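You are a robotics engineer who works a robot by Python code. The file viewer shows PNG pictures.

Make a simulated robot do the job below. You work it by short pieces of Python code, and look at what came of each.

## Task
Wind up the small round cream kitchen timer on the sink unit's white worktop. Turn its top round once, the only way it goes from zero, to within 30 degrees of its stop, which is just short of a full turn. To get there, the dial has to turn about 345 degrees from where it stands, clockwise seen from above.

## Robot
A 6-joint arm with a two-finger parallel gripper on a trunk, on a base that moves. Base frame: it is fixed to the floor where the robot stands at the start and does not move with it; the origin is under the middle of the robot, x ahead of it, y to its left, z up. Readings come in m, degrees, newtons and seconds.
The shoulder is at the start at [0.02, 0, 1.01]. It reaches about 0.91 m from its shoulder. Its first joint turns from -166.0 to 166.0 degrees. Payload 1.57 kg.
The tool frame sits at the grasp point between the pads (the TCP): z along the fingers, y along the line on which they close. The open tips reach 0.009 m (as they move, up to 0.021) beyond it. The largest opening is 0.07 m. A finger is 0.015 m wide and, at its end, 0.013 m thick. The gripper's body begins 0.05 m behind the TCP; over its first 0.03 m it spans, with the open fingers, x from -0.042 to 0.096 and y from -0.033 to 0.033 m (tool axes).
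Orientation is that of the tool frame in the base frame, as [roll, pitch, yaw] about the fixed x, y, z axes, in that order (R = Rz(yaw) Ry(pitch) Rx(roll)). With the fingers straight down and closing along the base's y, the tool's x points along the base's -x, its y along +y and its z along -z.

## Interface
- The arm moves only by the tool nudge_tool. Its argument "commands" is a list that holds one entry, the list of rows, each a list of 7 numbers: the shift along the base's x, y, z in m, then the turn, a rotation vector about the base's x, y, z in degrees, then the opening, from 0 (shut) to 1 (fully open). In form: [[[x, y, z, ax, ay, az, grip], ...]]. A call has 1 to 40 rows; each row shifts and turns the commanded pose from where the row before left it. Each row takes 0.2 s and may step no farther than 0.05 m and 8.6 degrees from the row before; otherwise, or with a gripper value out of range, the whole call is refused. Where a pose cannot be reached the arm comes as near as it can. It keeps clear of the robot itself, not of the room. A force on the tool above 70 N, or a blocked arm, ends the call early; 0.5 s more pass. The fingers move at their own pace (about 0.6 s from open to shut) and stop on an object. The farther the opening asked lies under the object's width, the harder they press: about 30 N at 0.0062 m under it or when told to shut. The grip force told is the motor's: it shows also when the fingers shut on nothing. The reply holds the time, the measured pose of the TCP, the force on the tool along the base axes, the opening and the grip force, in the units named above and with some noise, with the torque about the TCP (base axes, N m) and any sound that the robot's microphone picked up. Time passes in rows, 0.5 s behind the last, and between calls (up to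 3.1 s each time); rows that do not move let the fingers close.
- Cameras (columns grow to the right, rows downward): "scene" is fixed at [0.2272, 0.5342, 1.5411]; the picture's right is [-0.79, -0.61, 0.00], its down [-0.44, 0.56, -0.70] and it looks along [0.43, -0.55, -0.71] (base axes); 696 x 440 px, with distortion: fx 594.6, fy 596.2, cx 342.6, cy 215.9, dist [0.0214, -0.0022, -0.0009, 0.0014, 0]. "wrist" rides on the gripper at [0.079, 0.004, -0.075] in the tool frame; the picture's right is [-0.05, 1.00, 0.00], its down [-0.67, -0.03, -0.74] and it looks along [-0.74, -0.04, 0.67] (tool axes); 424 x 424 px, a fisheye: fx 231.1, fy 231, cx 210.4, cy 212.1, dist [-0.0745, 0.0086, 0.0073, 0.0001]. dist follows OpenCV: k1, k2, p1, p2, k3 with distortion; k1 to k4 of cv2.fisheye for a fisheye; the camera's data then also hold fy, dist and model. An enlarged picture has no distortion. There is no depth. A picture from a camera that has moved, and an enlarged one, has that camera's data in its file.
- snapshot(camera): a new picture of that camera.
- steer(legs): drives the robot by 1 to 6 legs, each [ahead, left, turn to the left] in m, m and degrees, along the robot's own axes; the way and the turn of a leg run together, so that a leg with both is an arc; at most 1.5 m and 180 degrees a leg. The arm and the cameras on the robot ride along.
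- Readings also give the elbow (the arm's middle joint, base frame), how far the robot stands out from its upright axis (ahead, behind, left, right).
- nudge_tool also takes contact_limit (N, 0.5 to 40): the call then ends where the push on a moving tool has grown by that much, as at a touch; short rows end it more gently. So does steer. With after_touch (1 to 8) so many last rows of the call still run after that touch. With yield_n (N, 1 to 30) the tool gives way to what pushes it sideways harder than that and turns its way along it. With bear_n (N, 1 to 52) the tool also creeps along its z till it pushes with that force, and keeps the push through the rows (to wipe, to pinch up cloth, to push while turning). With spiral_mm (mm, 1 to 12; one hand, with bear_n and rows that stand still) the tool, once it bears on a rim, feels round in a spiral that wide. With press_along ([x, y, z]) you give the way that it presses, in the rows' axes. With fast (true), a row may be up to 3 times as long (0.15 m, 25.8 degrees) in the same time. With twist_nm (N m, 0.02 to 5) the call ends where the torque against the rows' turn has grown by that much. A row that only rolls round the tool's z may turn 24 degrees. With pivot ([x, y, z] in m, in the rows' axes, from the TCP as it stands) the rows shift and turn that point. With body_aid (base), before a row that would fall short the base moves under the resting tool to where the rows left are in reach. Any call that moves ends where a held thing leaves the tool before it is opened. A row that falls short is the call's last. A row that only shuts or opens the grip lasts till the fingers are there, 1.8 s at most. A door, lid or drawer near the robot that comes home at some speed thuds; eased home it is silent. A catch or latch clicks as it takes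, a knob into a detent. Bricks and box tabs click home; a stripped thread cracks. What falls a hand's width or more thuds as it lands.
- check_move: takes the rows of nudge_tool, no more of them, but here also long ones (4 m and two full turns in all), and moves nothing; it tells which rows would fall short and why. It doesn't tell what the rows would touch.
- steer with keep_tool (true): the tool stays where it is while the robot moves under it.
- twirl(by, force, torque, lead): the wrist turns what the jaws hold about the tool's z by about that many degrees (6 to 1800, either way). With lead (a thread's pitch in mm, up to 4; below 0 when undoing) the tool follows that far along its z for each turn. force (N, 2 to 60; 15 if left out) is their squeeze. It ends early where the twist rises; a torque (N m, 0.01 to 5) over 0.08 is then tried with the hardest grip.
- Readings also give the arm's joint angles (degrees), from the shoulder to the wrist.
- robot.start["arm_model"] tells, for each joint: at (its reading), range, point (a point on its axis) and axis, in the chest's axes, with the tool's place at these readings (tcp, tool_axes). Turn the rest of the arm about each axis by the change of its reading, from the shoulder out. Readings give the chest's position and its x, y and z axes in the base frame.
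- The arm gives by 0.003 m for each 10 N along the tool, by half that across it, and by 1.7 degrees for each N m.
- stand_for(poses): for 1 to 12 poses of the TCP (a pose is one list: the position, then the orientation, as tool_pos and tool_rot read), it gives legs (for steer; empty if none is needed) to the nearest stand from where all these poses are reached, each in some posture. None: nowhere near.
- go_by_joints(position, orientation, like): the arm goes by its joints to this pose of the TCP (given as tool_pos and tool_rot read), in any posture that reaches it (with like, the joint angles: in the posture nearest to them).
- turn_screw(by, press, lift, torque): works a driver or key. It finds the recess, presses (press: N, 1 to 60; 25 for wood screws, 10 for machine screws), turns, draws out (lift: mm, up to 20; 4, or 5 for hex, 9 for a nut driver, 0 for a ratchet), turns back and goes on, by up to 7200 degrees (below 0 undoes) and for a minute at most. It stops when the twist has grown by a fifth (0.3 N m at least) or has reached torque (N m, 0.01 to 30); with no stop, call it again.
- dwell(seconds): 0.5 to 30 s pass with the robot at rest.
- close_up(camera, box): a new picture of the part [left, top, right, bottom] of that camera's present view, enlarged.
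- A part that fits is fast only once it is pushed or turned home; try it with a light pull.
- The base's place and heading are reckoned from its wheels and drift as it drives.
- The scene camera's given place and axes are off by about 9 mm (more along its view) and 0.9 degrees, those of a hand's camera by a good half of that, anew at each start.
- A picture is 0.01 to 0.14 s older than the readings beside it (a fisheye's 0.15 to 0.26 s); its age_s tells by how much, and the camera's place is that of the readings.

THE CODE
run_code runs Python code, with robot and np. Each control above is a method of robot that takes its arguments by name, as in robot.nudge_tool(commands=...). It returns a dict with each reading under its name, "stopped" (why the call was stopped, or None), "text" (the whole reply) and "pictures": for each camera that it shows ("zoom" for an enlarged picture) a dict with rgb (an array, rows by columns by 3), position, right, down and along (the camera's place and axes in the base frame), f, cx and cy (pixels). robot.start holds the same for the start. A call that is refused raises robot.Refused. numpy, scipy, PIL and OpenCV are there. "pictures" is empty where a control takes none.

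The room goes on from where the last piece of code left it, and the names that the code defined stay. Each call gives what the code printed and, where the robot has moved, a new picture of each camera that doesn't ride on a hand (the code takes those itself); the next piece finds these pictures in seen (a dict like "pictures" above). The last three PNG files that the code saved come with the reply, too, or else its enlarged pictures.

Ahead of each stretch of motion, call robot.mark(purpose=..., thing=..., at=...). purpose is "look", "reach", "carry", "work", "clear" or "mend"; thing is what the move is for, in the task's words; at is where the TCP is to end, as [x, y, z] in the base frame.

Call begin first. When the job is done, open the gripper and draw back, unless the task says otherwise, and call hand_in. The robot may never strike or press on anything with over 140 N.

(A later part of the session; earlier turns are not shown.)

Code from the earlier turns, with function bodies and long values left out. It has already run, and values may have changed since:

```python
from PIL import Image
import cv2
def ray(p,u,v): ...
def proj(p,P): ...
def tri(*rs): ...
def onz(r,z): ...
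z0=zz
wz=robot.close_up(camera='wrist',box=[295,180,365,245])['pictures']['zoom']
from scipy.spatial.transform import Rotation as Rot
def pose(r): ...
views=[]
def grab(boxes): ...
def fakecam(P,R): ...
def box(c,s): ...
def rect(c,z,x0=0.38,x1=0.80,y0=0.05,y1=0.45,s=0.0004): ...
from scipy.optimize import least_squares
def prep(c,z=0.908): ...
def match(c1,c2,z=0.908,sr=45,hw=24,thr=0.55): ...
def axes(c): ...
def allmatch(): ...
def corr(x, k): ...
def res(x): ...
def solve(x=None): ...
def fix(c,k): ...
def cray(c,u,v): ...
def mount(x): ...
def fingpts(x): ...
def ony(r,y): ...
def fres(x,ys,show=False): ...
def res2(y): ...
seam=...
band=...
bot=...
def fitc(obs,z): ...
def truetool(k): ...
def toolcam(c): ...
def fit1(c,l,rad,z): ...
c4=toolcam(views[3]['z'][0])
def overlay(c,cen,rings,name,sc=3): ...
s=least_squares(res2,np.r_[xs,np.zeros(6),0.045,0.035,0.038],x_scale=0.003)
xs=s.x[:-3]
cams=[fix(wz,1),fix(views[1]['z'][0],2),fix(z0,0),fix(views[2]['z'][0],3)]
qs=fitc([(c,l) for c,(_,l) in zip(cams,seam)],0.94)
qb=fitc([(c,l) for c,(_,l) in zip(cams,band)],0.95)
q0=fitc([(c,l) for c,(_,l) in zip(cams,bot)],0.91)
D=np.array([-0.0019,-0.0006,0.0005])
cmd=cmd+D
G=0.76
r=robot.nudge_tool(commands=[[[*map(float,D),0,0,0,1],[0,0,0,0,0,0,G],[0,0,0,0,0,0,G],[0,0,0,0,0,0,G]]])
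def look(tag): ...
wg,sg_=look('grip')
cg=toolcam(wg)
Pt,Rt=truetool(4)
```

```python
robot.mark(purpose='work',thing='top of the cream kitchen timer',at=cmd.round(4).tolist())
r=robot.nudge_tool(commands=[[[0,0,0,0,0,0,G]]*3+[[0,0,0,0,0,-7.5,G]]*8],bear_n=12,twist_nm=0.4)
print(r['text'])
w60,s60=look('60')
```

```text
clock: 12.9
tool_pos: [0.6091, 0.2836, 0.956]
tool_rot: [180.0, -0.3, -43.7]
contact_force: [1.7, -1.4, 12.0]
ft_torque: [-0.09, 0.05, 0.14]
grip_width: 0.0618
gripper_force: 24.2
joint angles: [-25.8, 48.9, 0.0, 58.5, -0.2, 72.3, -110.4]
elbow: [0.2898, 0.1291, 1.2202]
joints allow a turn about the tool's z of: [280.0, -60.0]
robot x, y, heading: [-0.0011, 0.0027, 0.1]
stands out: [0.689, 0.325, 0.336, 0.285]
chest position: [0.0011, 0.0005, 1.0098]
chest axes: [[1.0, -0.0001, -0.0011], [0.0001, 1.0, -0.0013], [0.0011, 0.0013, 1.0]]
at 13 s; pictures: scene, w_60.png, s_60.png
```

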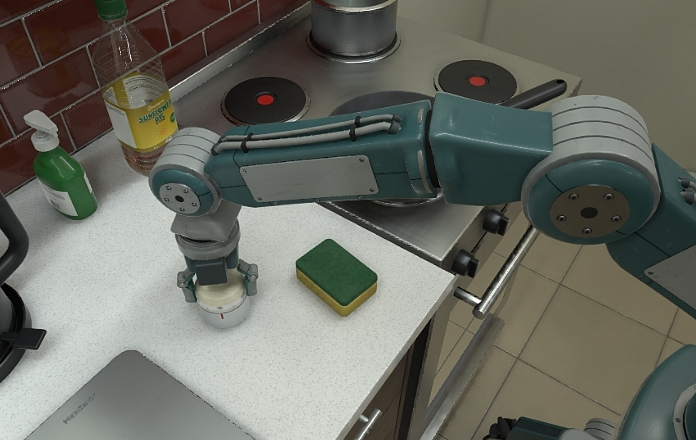

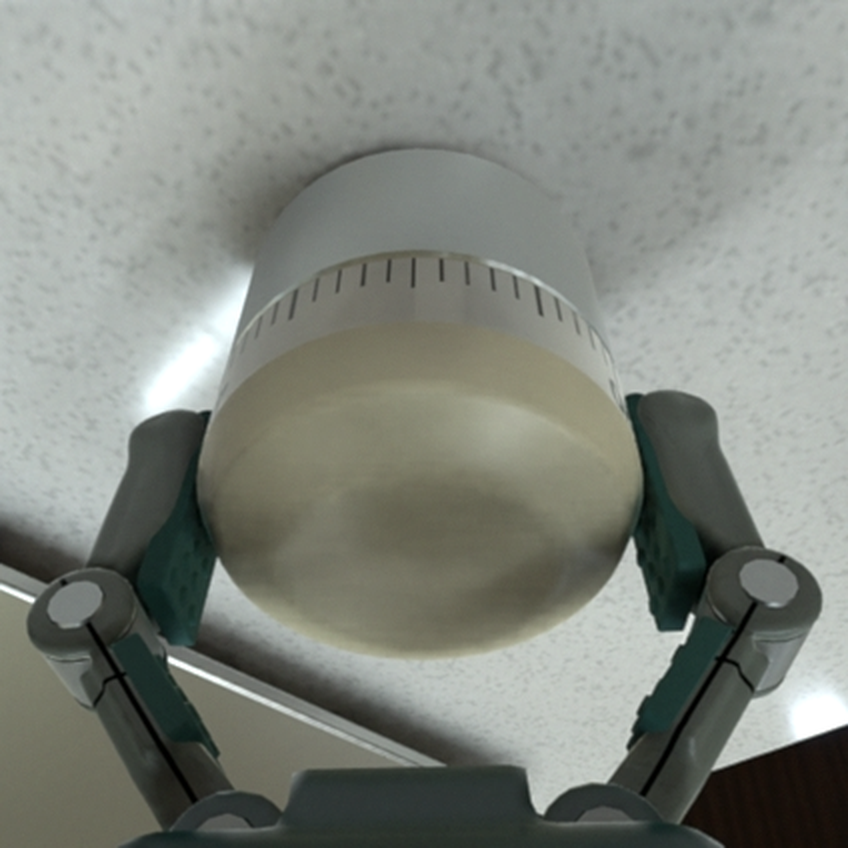

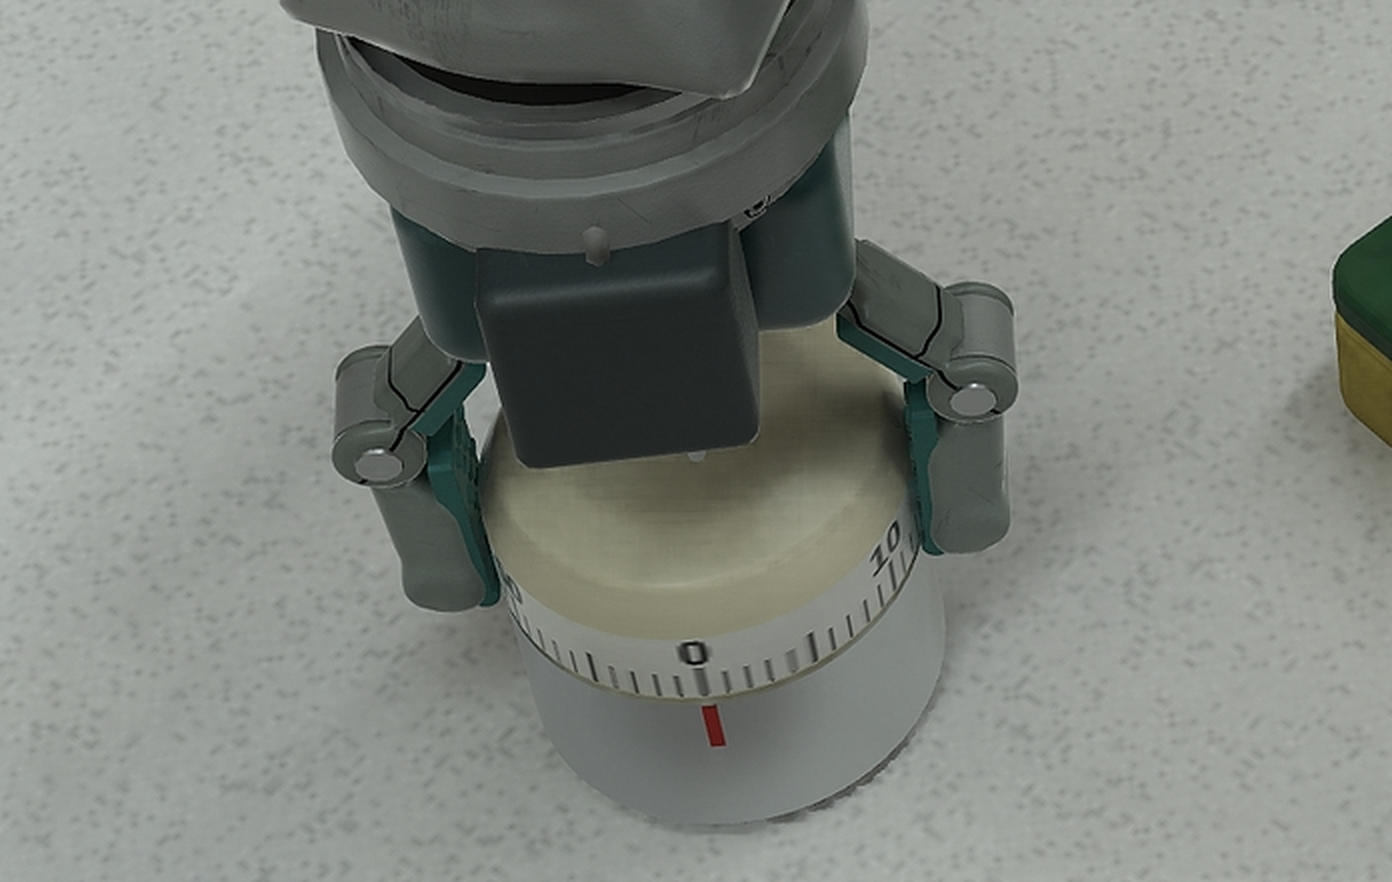

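```python
zl=robot.close_up(camera='scene',box=[180,275,225,315])['pictures']['zoom']
zr=robot.close_up(camera='scene',box=[225,270,270,310])['pictures']['zoom']
Image.fromarray(zl['rgb']).resize((1392,882),Image.LANCZOS).save('zl.png')
Image.fromarray(zr['rgb']).resize((1392,882),Image.LANCZOS).save('zr.png')
c=fix(s60,0)
def f(q): return np.array([np.linalg.norm(onz(ray(c,(u-.5)/2,(v-.5)/2),qs[2])[:2]-q[:2])-qs[3] for u,v in [(525,640),(595,686),(703,700),(820,666),(900,592)]])
cen=least_squares(f,qs[:2],x_scale=0.01).x; print(cen,qs)
overlay(c,cen,[qs[2:],qb[2:],q0[2:]],'ov.png',sc=2)
Rt=Rot.from_euler('xyz',[180,0,-42.5],degrees=True).as_matrix()
for (u,v),y in (((497,603),-0.031),((926,554),0.031),((378,465),-0.041),((973,400),0.041)):
    o,d=ray(c,(u-.5)/2,(v-.5)/2); o=Rt.T@(o-np.r_[cen,qs[2]]); d=Rt.T@d
    x=-0.0075 if abs(y)<0.035 else -0.0094
    print(o+d*(x-o[0])/d[0])
```

```text
[0.60900933 0.28318825] [0.60919874 0.28391197 0.94238513 0.03094873]
[-0.0075     -0.03135692  0.00149922]
[-0.0075      0.03073308  0.00322334]
[-0.0094     -0.04142034 -0.03636496]
[-0.0094      0.04126961 -0.03396043]
at 13 s; pictures: zl.png, zr.png, ov.png
```

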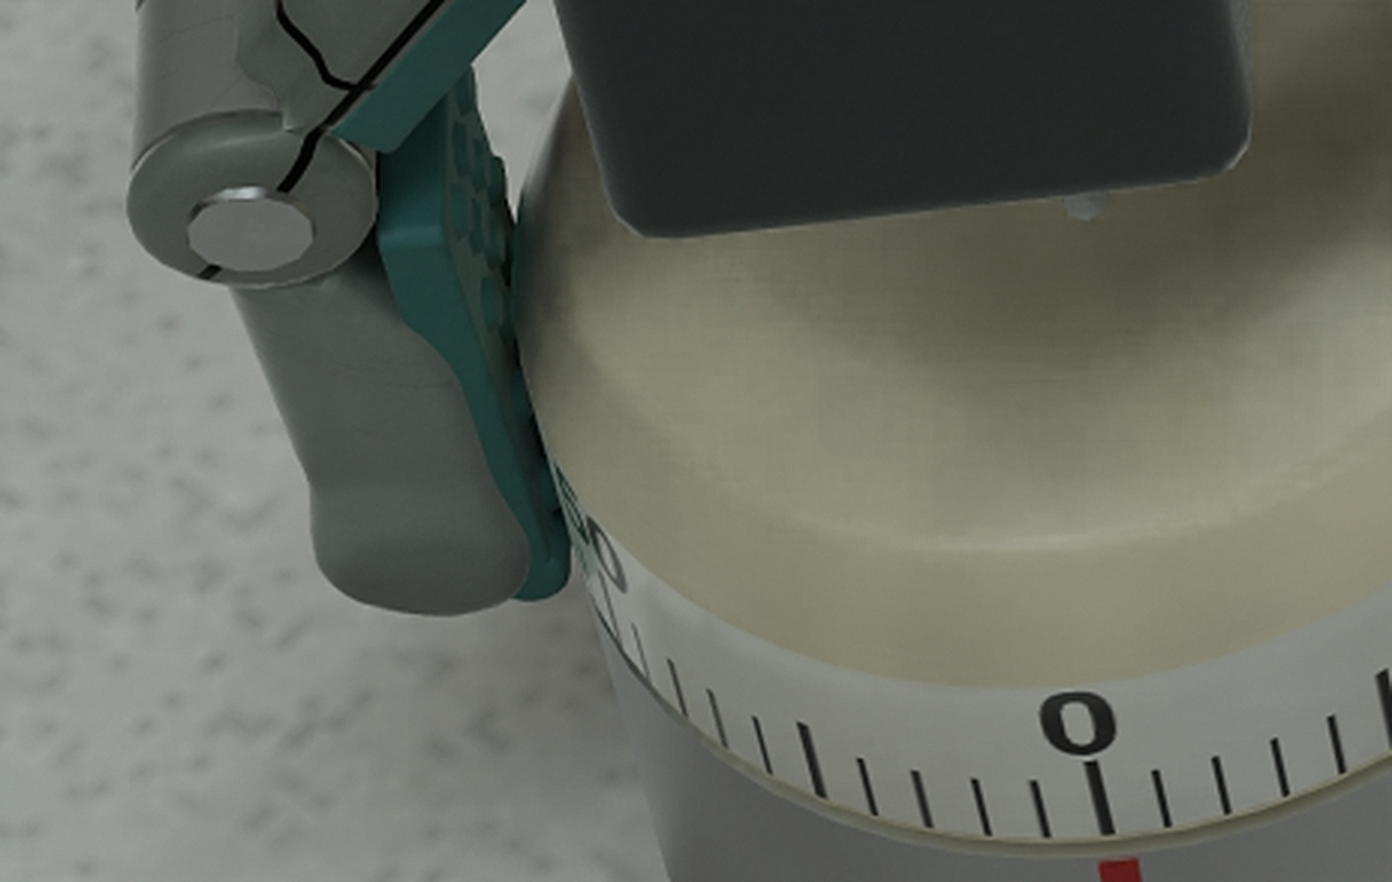

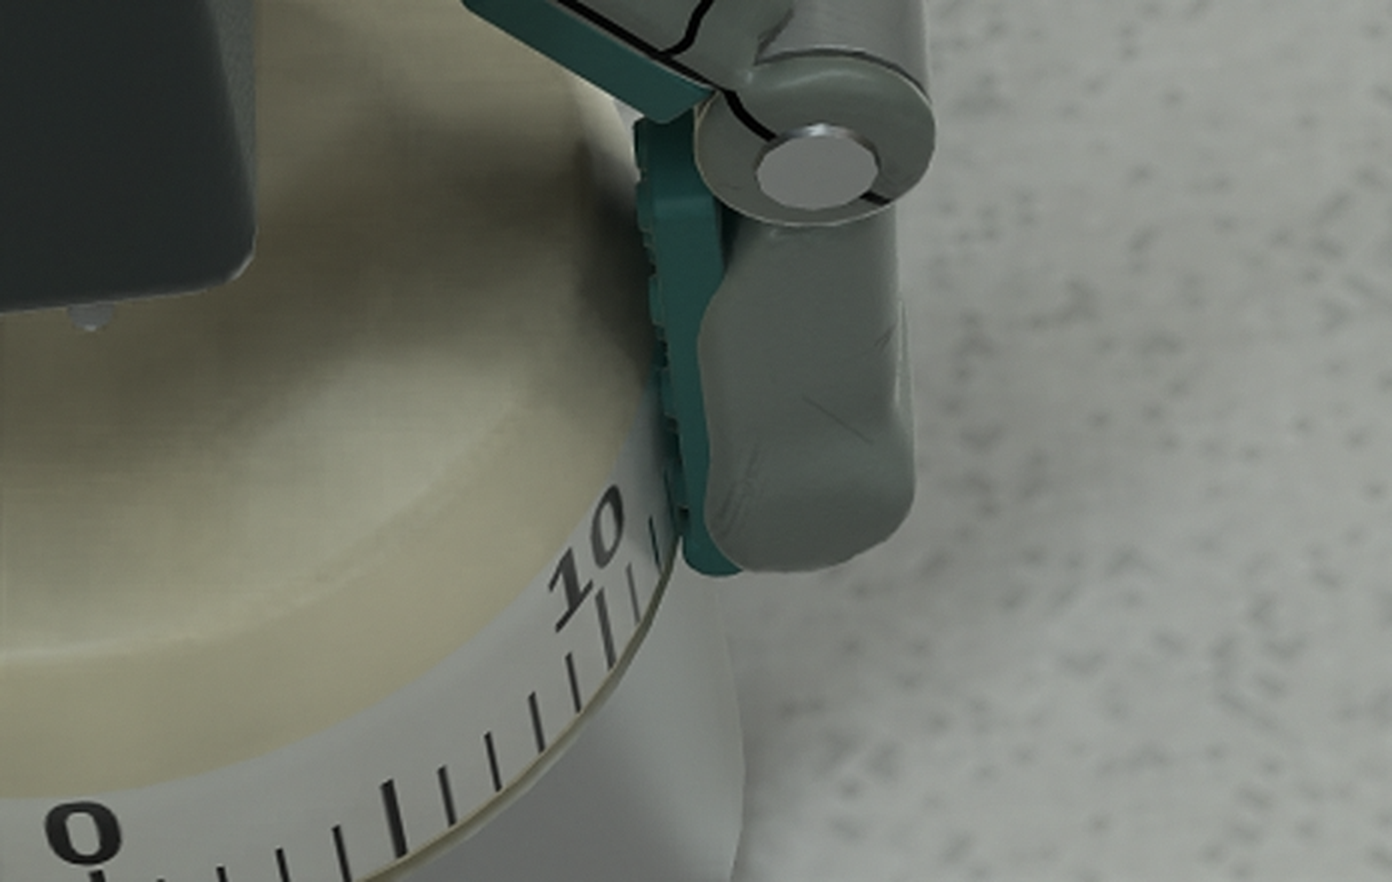

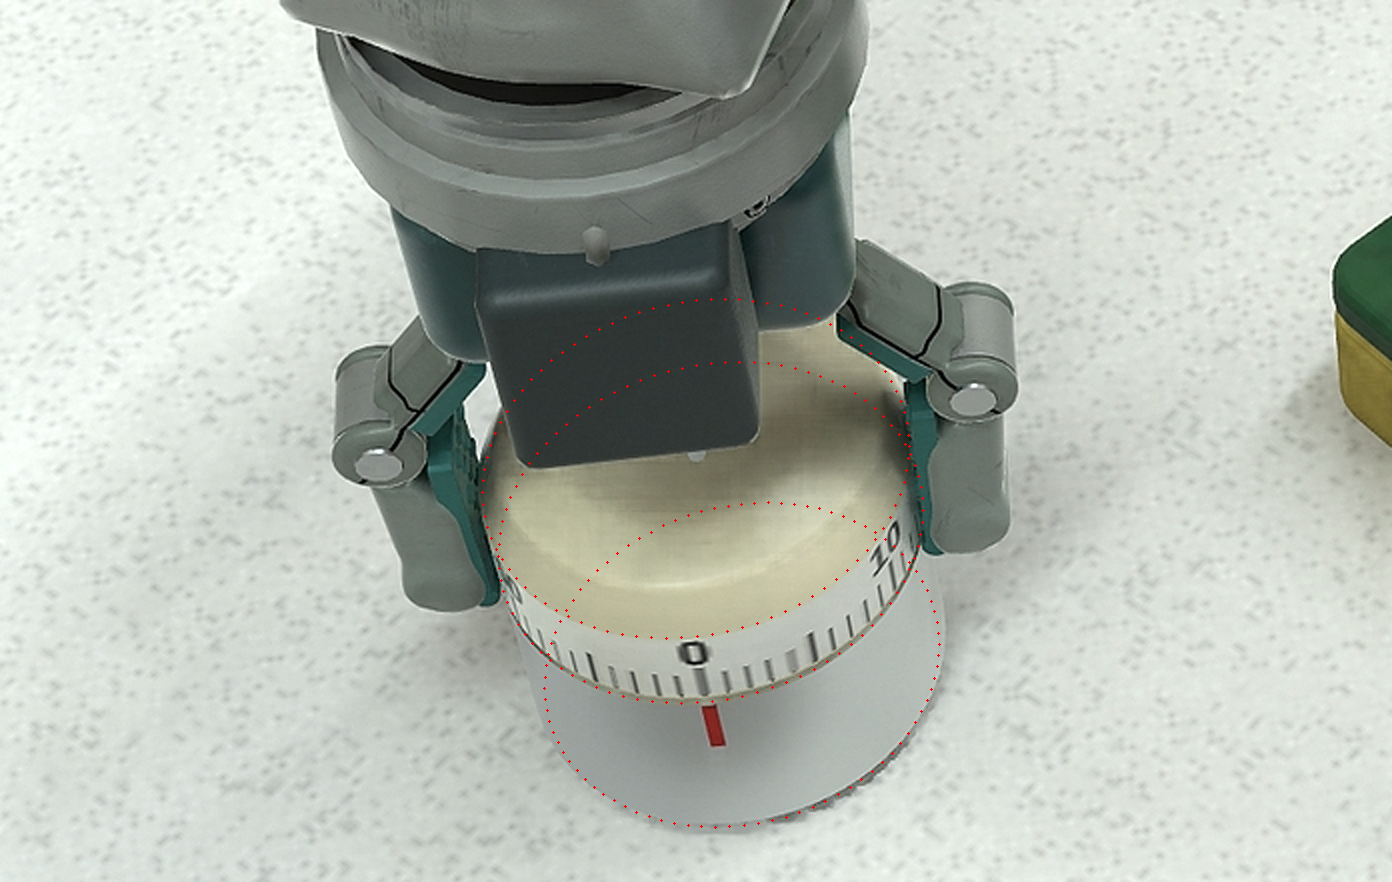

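```python
robot.mark(purpose='mend',thing='cream kitchen timer',at=[0.609,0.284,0.963])
r=robot.nudge_tool(commands=[[[0,0,0.0028,0,0,0,G]]+[[0,0,0,0,0,7.5,G]]*8+[[0,0,0,0,0,0,G],[0,0,0,0,0,0,0.98],[0,0,0.0035,0,0,0,0.98],[0,0,0.0035,0,0,0,0.98],[0,0,0,0,0,0,0.98],[0,0,0,0,0,0,G],[0,0,0,0,0,0,G],[0,0,0,0,0,0,G]]])
print(r['text'])
wg2,sg2=look('grip2')
```

```text
clock: 16.9
tool_pos: [0.6075, 0.2836, 0.9587]
tool_rot: [180.0, 0.0, 15.9]
contact_force: [0.9, 0.3, 1.8]
mean force: [0.39, -0.42, 1.25]
ft_torque: [0.0, -0.03, -0.02]
grip_width: 0.0618
gripper_force: 24.9
joint angles: [-25.7, 48.6, 0.0, 58.3, 0.1, 72.9, -170.3]
elbow: [0.2861, 0.1294, 1.2189]
joints allow a turn about the tool's z of: [340.0, 0.0]
robot x, y, heading: [-0.0011, 0.0027, 0.1]
stands out: [0.714, 0.325, 0.335, 0.285]
chest position: [0.0015, 0.0009, 1.0098]
chest axes: [[1.0, 0.0, -0.0016], [0.0, 1.0, -0.0017], [0.0016, 0.0017, 1.0]]
at 17 s; pictures: scene, w_grip2.png, s_grip2.png
```

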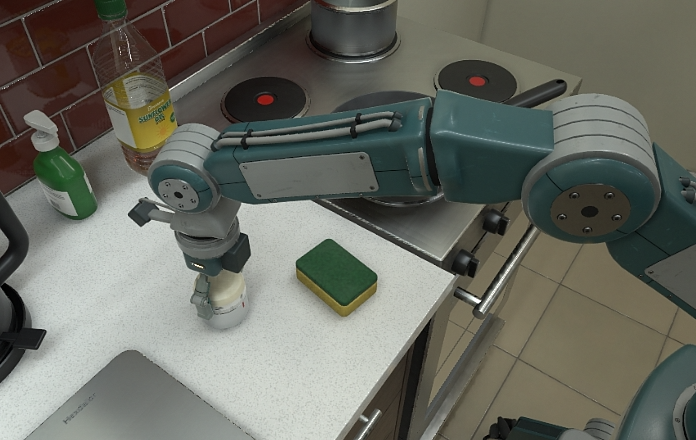

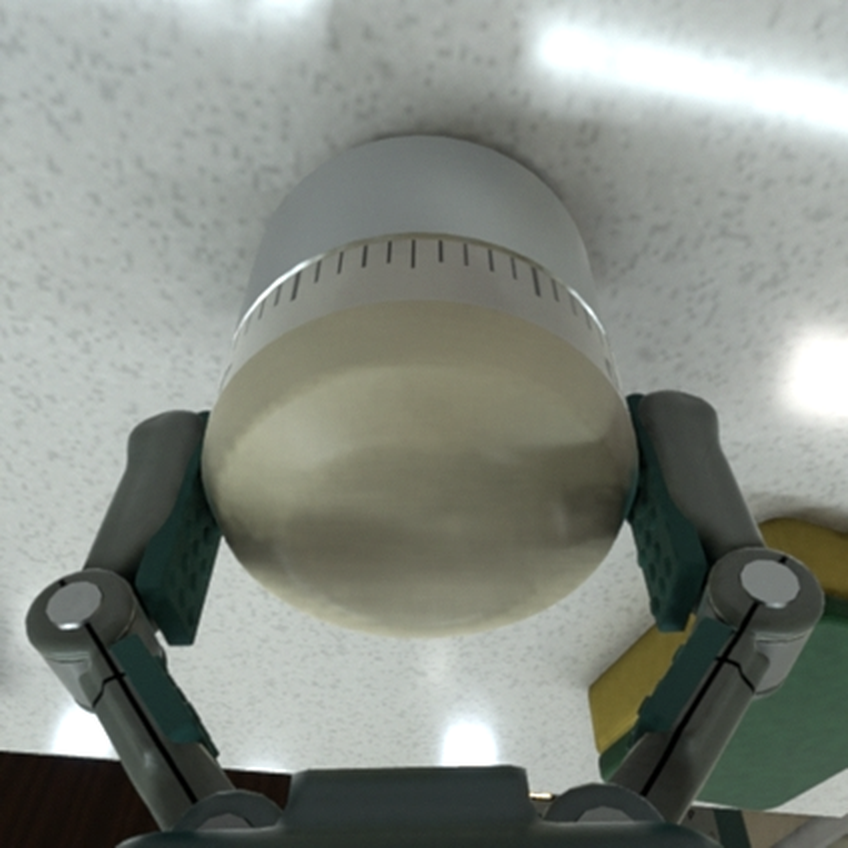

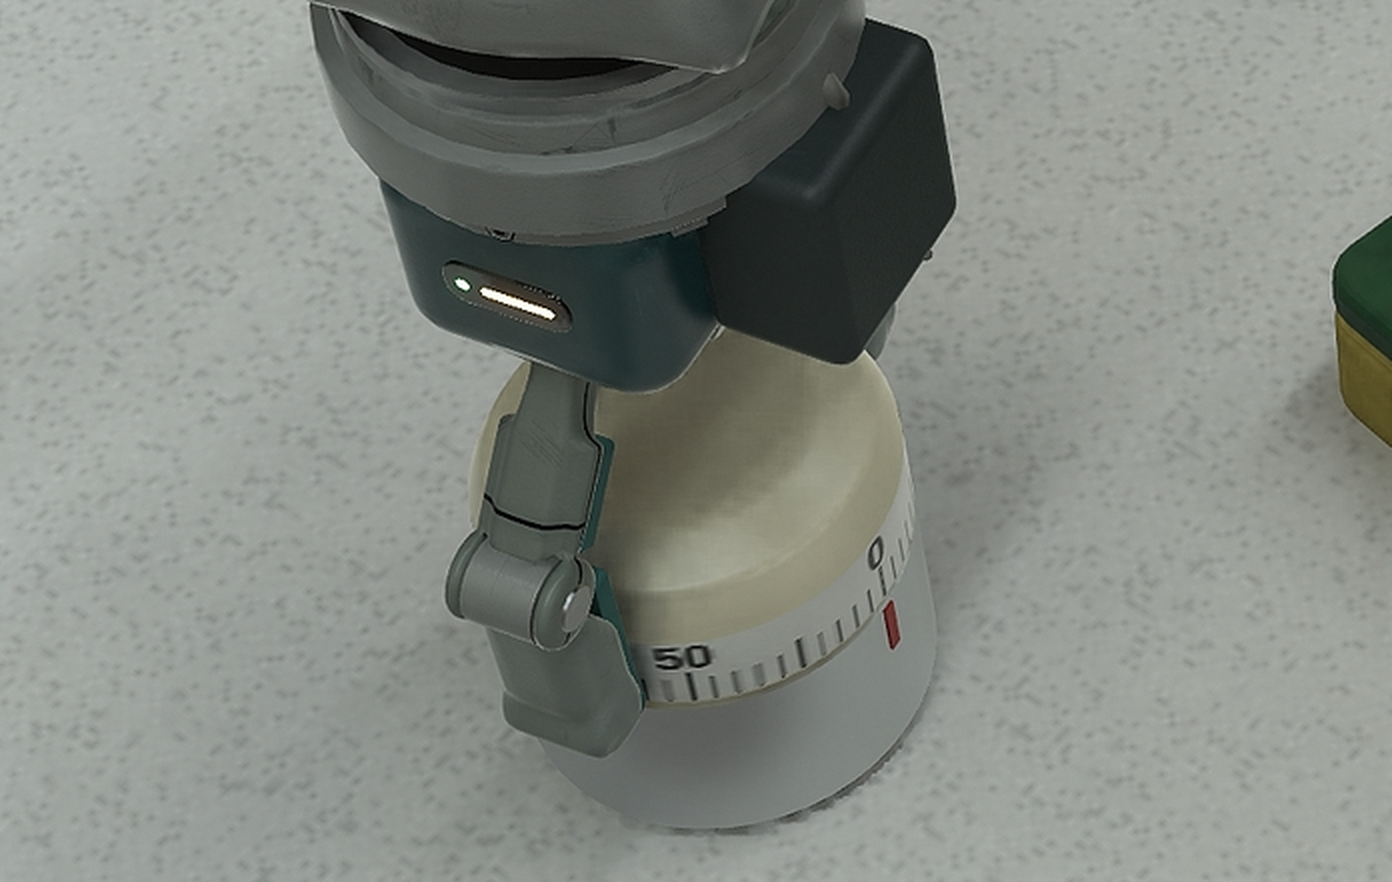

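```python
fit1(toolcam(wg2),[(238,330),(272,286),(335,249),(415,234),(500,248),(560,282),(600,328)],0.0309,0.015)
for cc,pts,disc,tip in ((sg_,[(655,709),(695,708),(812,671),(888,600)],(580,629),(646,724)),(sg2,[(655,706),(695,705),(810,668),(886,597)],(576,605),(643,701))):
    c=fix(cc,0)
    Rt=Rot.from_euler('xyz',[180,0,16],degrees=True).as_matrix()
    for (u,v),y in ((disc,-0.0413),(tip,-0.031)):
        o,d=ray(c,(u-.5)/2,(v-.5)/2); o=Rt.T@(o-np.r_[0.6093,0.2845,qs[2]]); d=Rt.T@d
        print(o+d*(y-o[1])/d[1])
```

```text
[ 0.001  -0.0002  0.0173] 4e-05
[-0.01018647 -0.0413     -0.03522841]
[-0.00799153 -0.031       0.00287312]
[-0.01061957 -0.0413     -0.04104893]
[-0.00853262 -0.031      -0.00319213]
at 17 s; pictures: none, as the robot has not moved
```

```python
c1,c2=toolcam(wg),toolcam(wg2)
A=[];B=[]
for (p1,p2,z) in (((415,251),(415,234),0.014),((425,658),(425,636),-0.007),((415,321),(415,300),-0.0015)):
    Q=onz(ray(c1,p1[0]/2,p1[1]/2),z); o,d=ray(c2,p2[0]/2,p2[1]/2); s_l=d[0]/d[2]
    A.append([1,-s_l]);B.append(o[0]+s_l*(Q[2]-o[2])-Q[0])
print('dx,dz',np.linalg.lstsq(np.array(A),np.array(B),rcond=None)[0])
robot.mark(purpose='work',thing='top of the cream kitchen timer',at=[0.608,0.284,0.959])
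r=robot.nudge_tool(commands=[[[0,0,0,0,0,0,G]]*4+[[0,0,0,0,0,-7,G]]*3],bear_n=12,twist_nm=0.4)
print(r['text'])
w21,s21=look('21')
```

```text
dx,dz [-9.83775560e-05  4.57366641e-03]
clock: 18.8
tool_pos: [0.6076, 0.2842, 0.959]
tool_rot: [180.0, -0.2, -5.2]
contact_force: [0.7, -1.4, 10.9]
ft_torque: [0.11, -0.09, 0.05]
grip_width: 0.0618
gripper_force: 25.0
joint angles: [-25.8, 48.7, 0.0, 58.1, -0.1, 72.8, -148.9]
elbow: [0.2871, 0.1293, 1.2196]
joints allow a turn about the tool's z of: [320.0, -20.0]
robot x, y, heading: [-0.0011, 0.0027, 0.1]
stands out: [0.715, 0.325, 0.336, 0.285]
chest position: [0.001, 0.0007, 1.0098]
chest axes: [[1.0, 0.0, -0.001], [0.0, 1.0, -0.0014], [0.001, 0.0014, 1.0]]
at 19 s; pictures: scene, w_21.png, s_21.png
```

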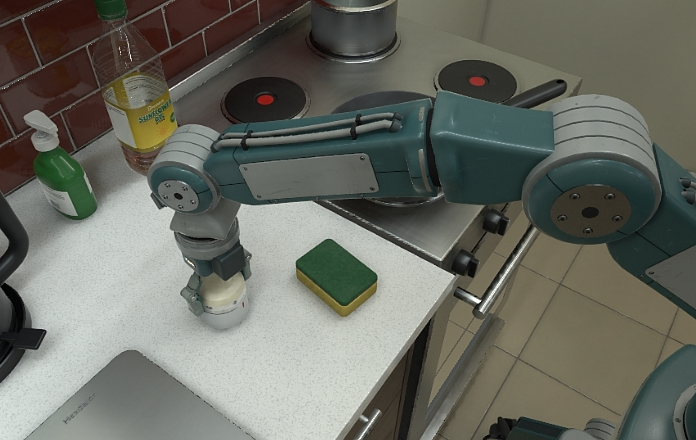

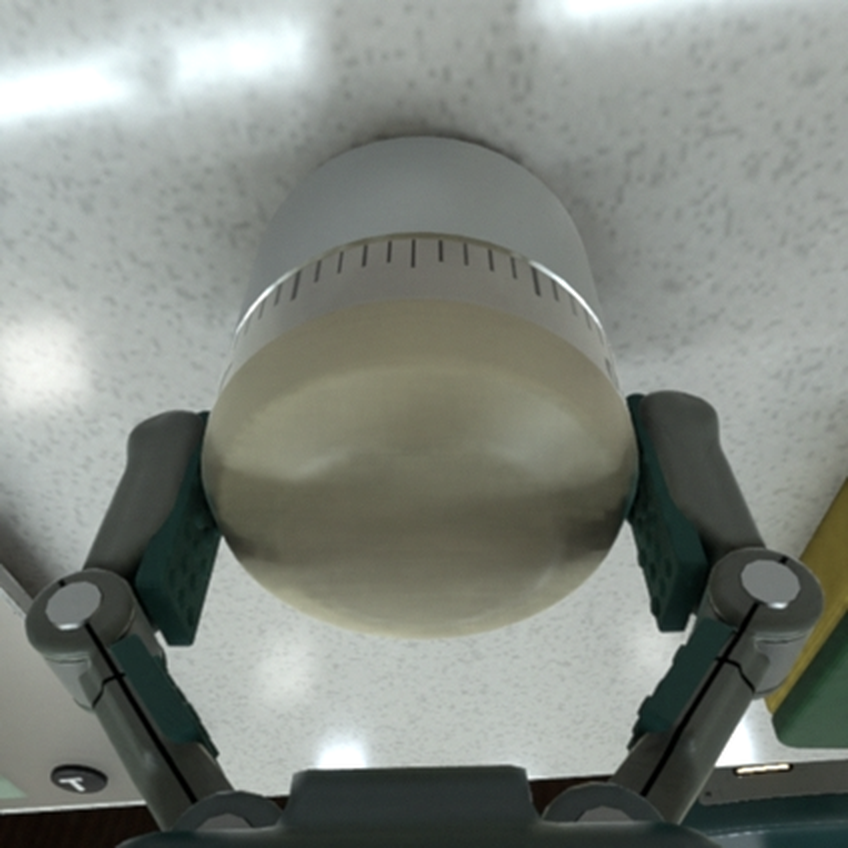

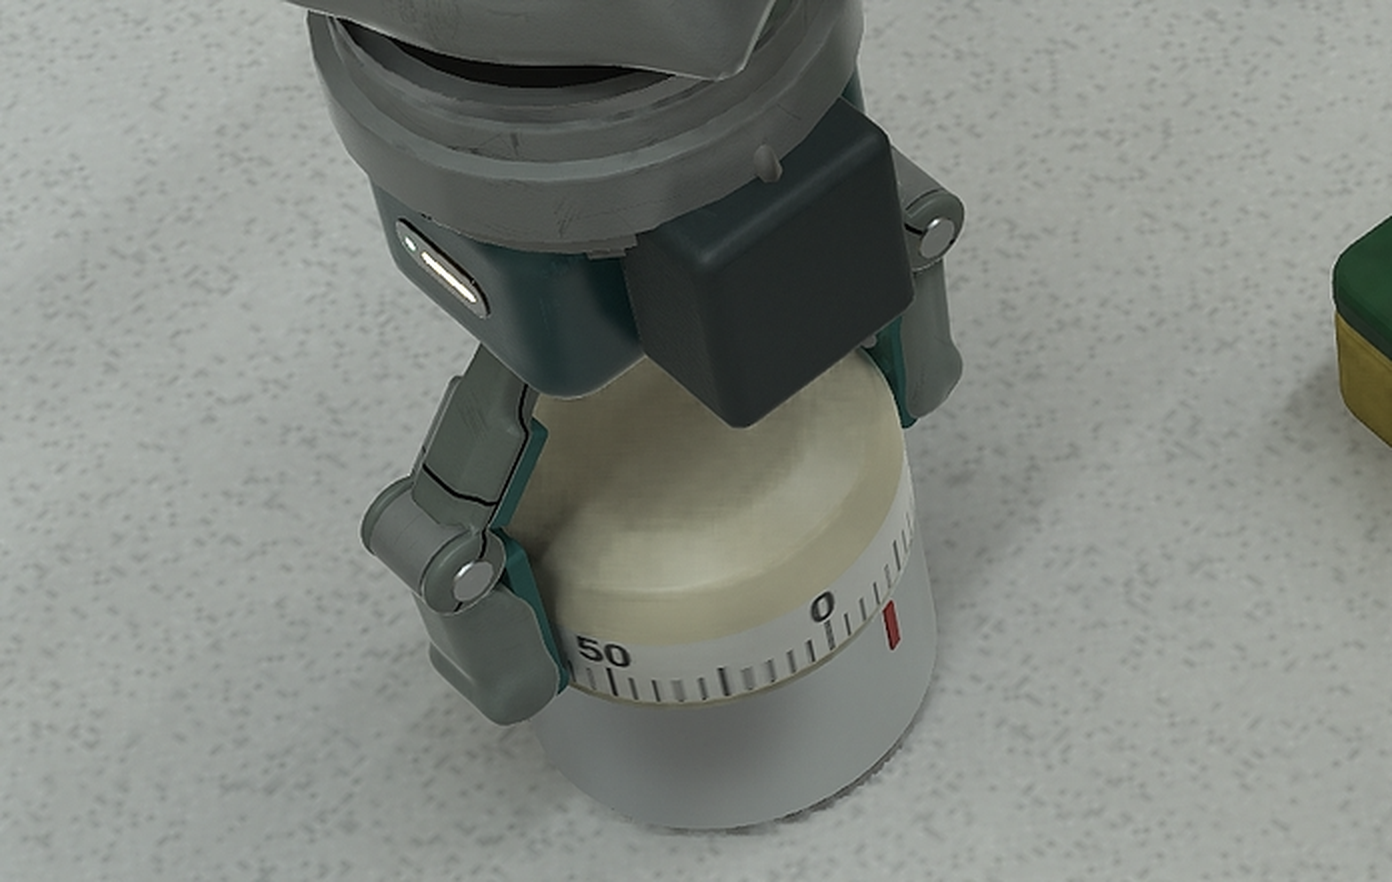

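```python
r=robot.nudge_tool(commands=[[[0,0,0,0,0,-8,G]]*20],bear_n=15,twist_nm=0.25)
print(r['text'])
w181,s181=look('181')
```

```text
clock: 23.4
tool_pos: [0.61, 0.2838, 0.9585]
tool_rot: [-179.9, 0.5, -165.2]
contact_force: [5.8, -2.5, 14.1]
ft_torque: [-0.08, -0.13, 0.03]
grip_width: 0.0618
gripper_force: 24.9
joint angles: [-25.7, 48.8, 0.0, 58.2, -0.1, 72.6, 10.9]
elbow: [0.2871, 0.1293, 1.2196]
joints allow a turn about the tool's z of: [160.0, -180.0]
robot x, y, heading: [-0.0011, 0.0027, 0.1]
stands out: [0.66, 0.325, 0.335, 0.285]
chest position: [0.0011, 0.0003, 1.0099]
chest axes: [[1.0, -0.0001, -0.0011], [0.0001, 1.0, -0.0011], [0.0011, 0.0011, 1.0]]
at 23 s; pictures: scene, w_181.png, s_181.png
```

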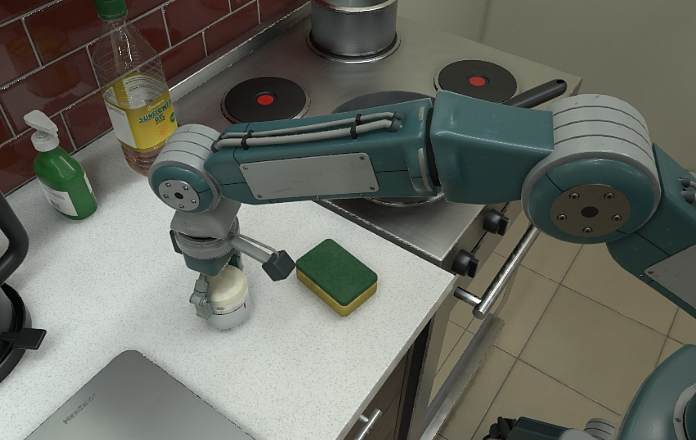

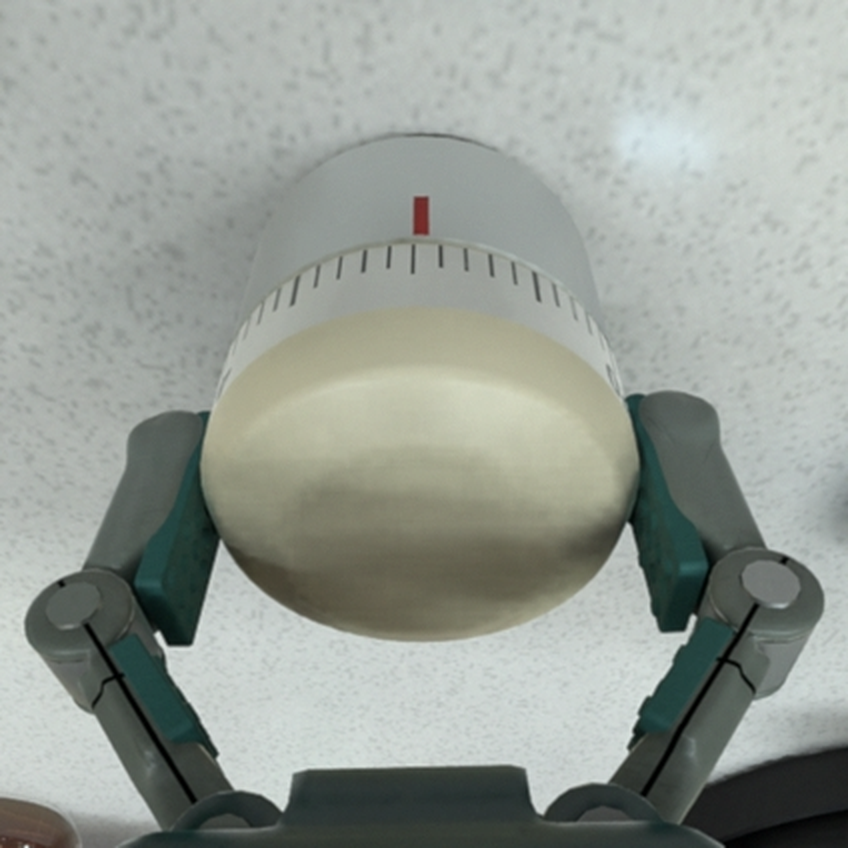

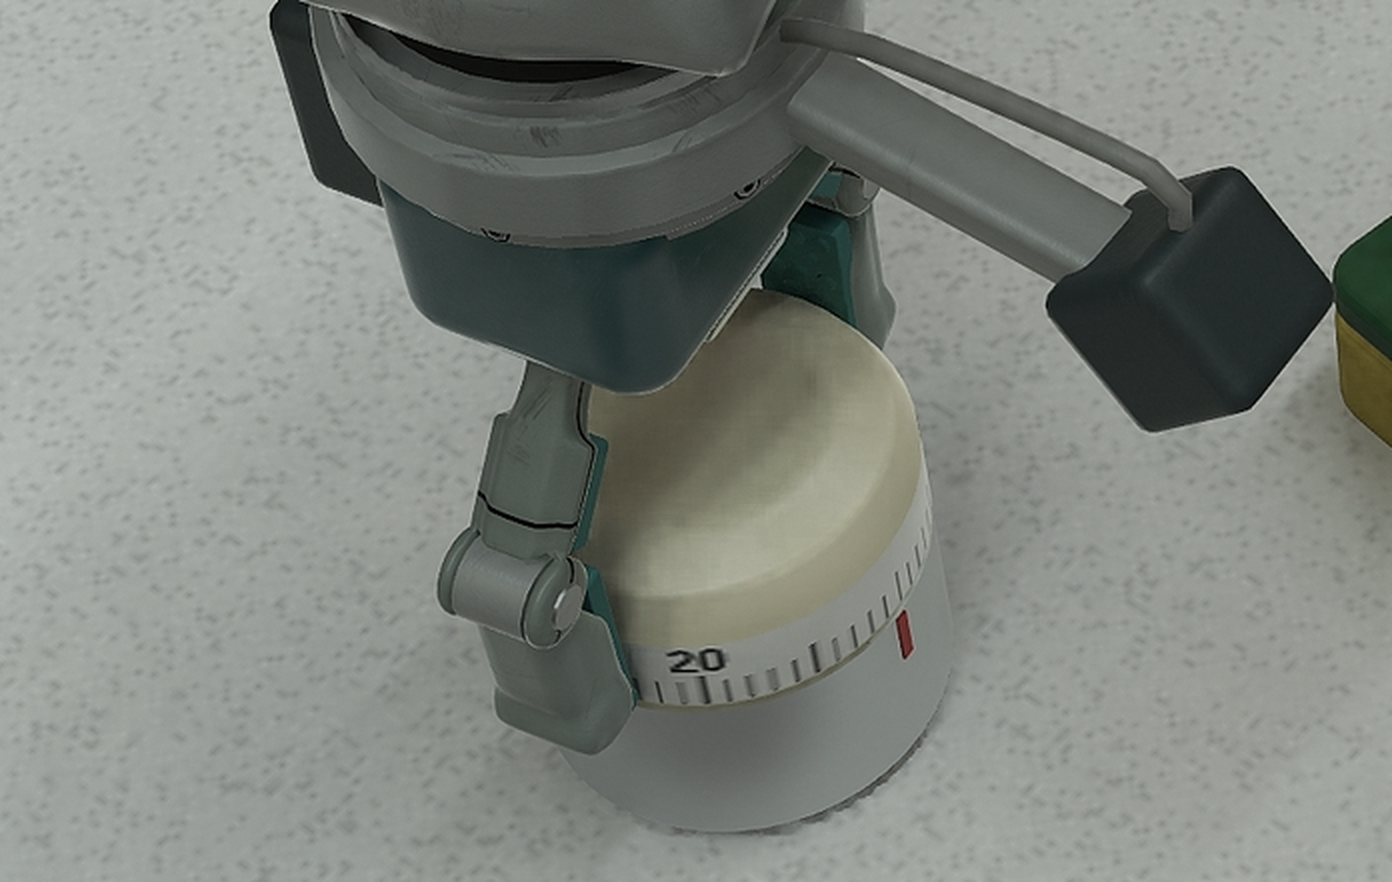

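```python
r=robot.nudge_tool(commands=[[[0,0,0,0,0,-8,G]]*18+[[0,0,0,0,0,a_,G] for a_ in (-6,-4.5,-3.5,-2.3)]],bear_n=14,twist_nm=0.15)
print(r['text'])
w341,s341=look('341')
```

```text
clock: 28.1
tool_pos: [0.6066, 0.2843, 0.9577]
tool_rot: [-180.0, 0.0, 34.9]
contact_force: [-4.0, -1.4, 14.6]
ft_torque: [-0.02, 0.03, 0.03]
grip_width: 0.0618
gripper_force: 25.5
joint angles: [-25.8, 48.8, 0.0, 58.2, 0.1, 72.9, 170.8]
elbow: [0.2871, 0.1293, 1.2196]
joints allow a turn about the tool's z of: [0.0, -340.0]
robot x, y, heading: [-0.0011, 0.0027, 0.1]
stands out: [0.703, 0.325, 0.35, 0.285]
chest position: [0.002, 0.001, 1.0092]
chest axes: [[1.0, 0.0001, -0.0006], [-0.0001, 1.0, -0.0012], [0.0006, 0.0012, 1.0]]
at 28 s; pictures: scene, w_341.png, s_341.png
```

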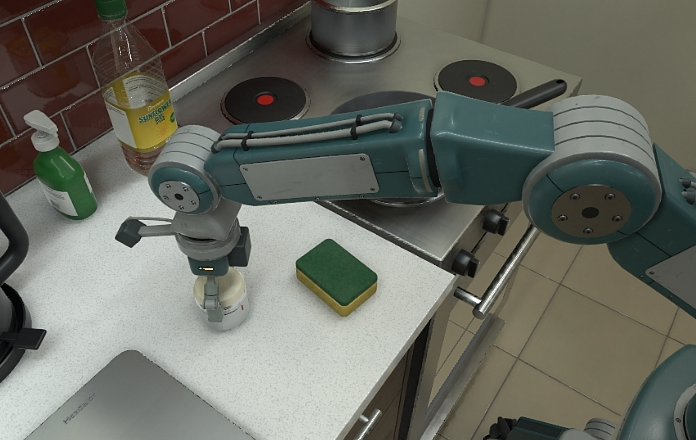

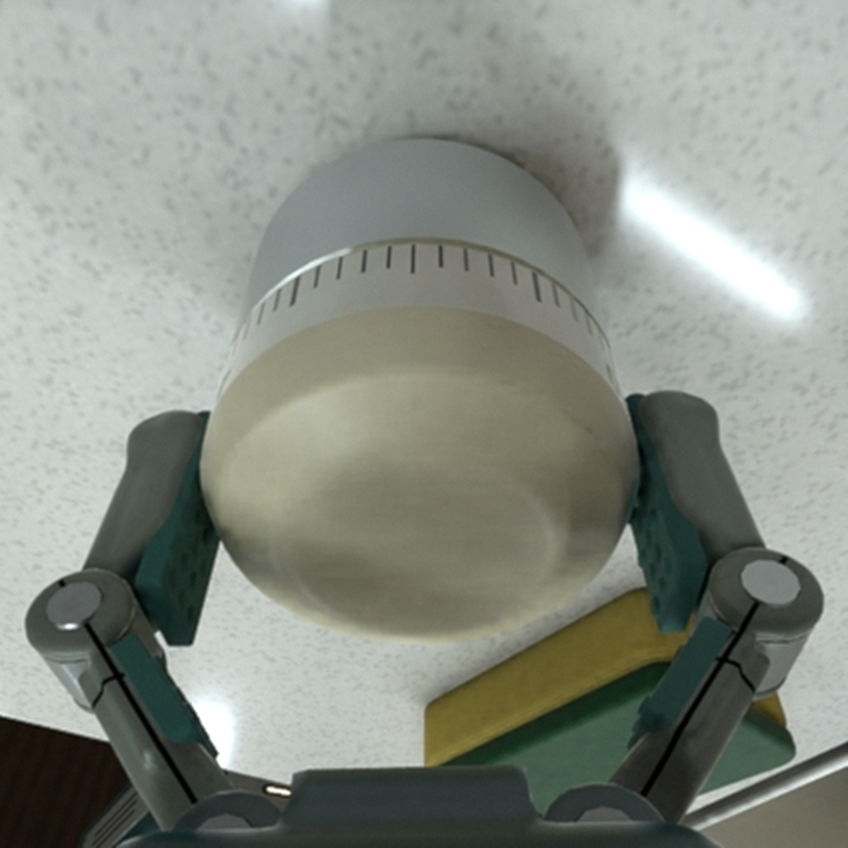

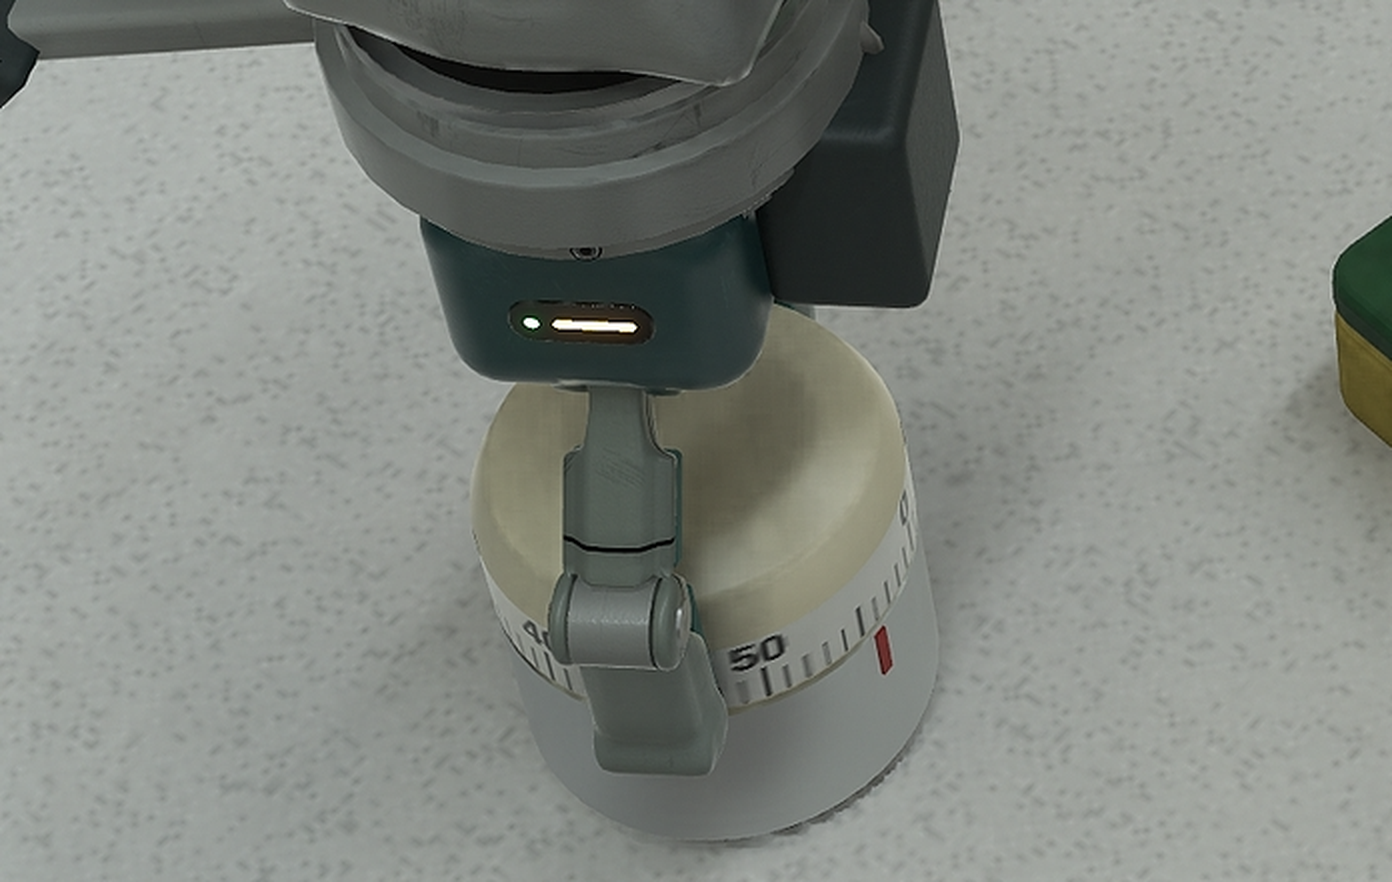

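```python
zr=robot.close_up(camera='scene',box=[215,288,260,320])['pictures']['zoom']
Image.fromarray(zr['rgb']).resize((1392,882),Image.LANCZOS).save('zr.png')
```

```text
at 28 s; pictures: zr.png
```

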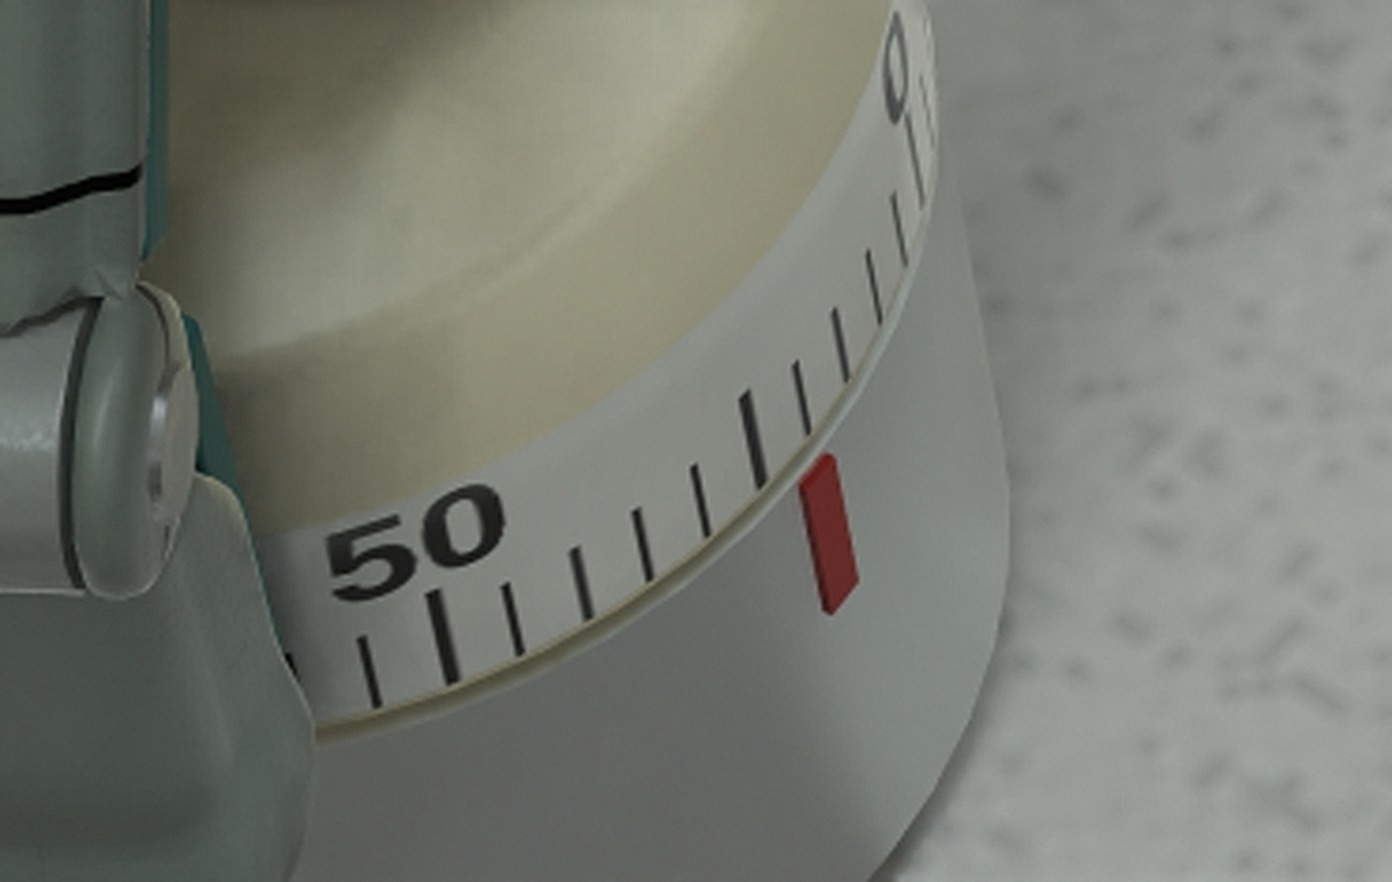

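```python
robot.mark(purpose='work',thing='top of the cream kitchen timer',at=[0.607,0.284,0.959])
r=robot.nudge_tool(commands=[[[-0.0005,0,0.0035,0,0,0,G],[-0.0005,0,0.0025,0,0,0,G],[0,0,0,0,0,0,0.98],[0,0,0.001,0,0,0,0.98],[0,0,0.001,0,0,7,0.98],[0,0,0,0,0,7,0.98],[0,0,0,0,0,0,0.98],[0,0,0,0,0,0,0.98],[0,0,0,0,0,0,G],[0,0,0,0,0,0,G],[0,0,0,0,0,0,G]]])
print(r['text'])
wg3,sg3=look('grip3')
```

```text
clock: 30.8
tool_pos: [0.6051, 0.2833, 0.96]
tool_rot: [-180.0, 0.0, 48.4]
contact_force: [-1.9, -0.4, 2.3]
mean force: [-0.74, -0.56, 1.2]
ft_torque: [0.06, -0.04, 0.03]
grip_width: 0.0618
gripper_force: 29.8
joint angles: [-25.7, 48.2, 0.0, 58.9, 0.1, 72.8, 157.3]
elbow: [0.2874, 0.1294, 1.2231]
joints allow a turn about the tool's z of: [10.0, -330.0]
robot x, y, heading: [-0.0011, 0.0027, 0.1]
stands out: [0.689, 0.325, 0.367, 0.285]
chest position: [0.0017, 0.0016, 1.008]
chest axes: [[1.0, 0.0, -0.0015], [0.0, 1.0, -0.0017], [0.0015, 0.0017, 1.0]]
at 31 s; pictures: scene, w_grip3.png, s_grip3.png
```

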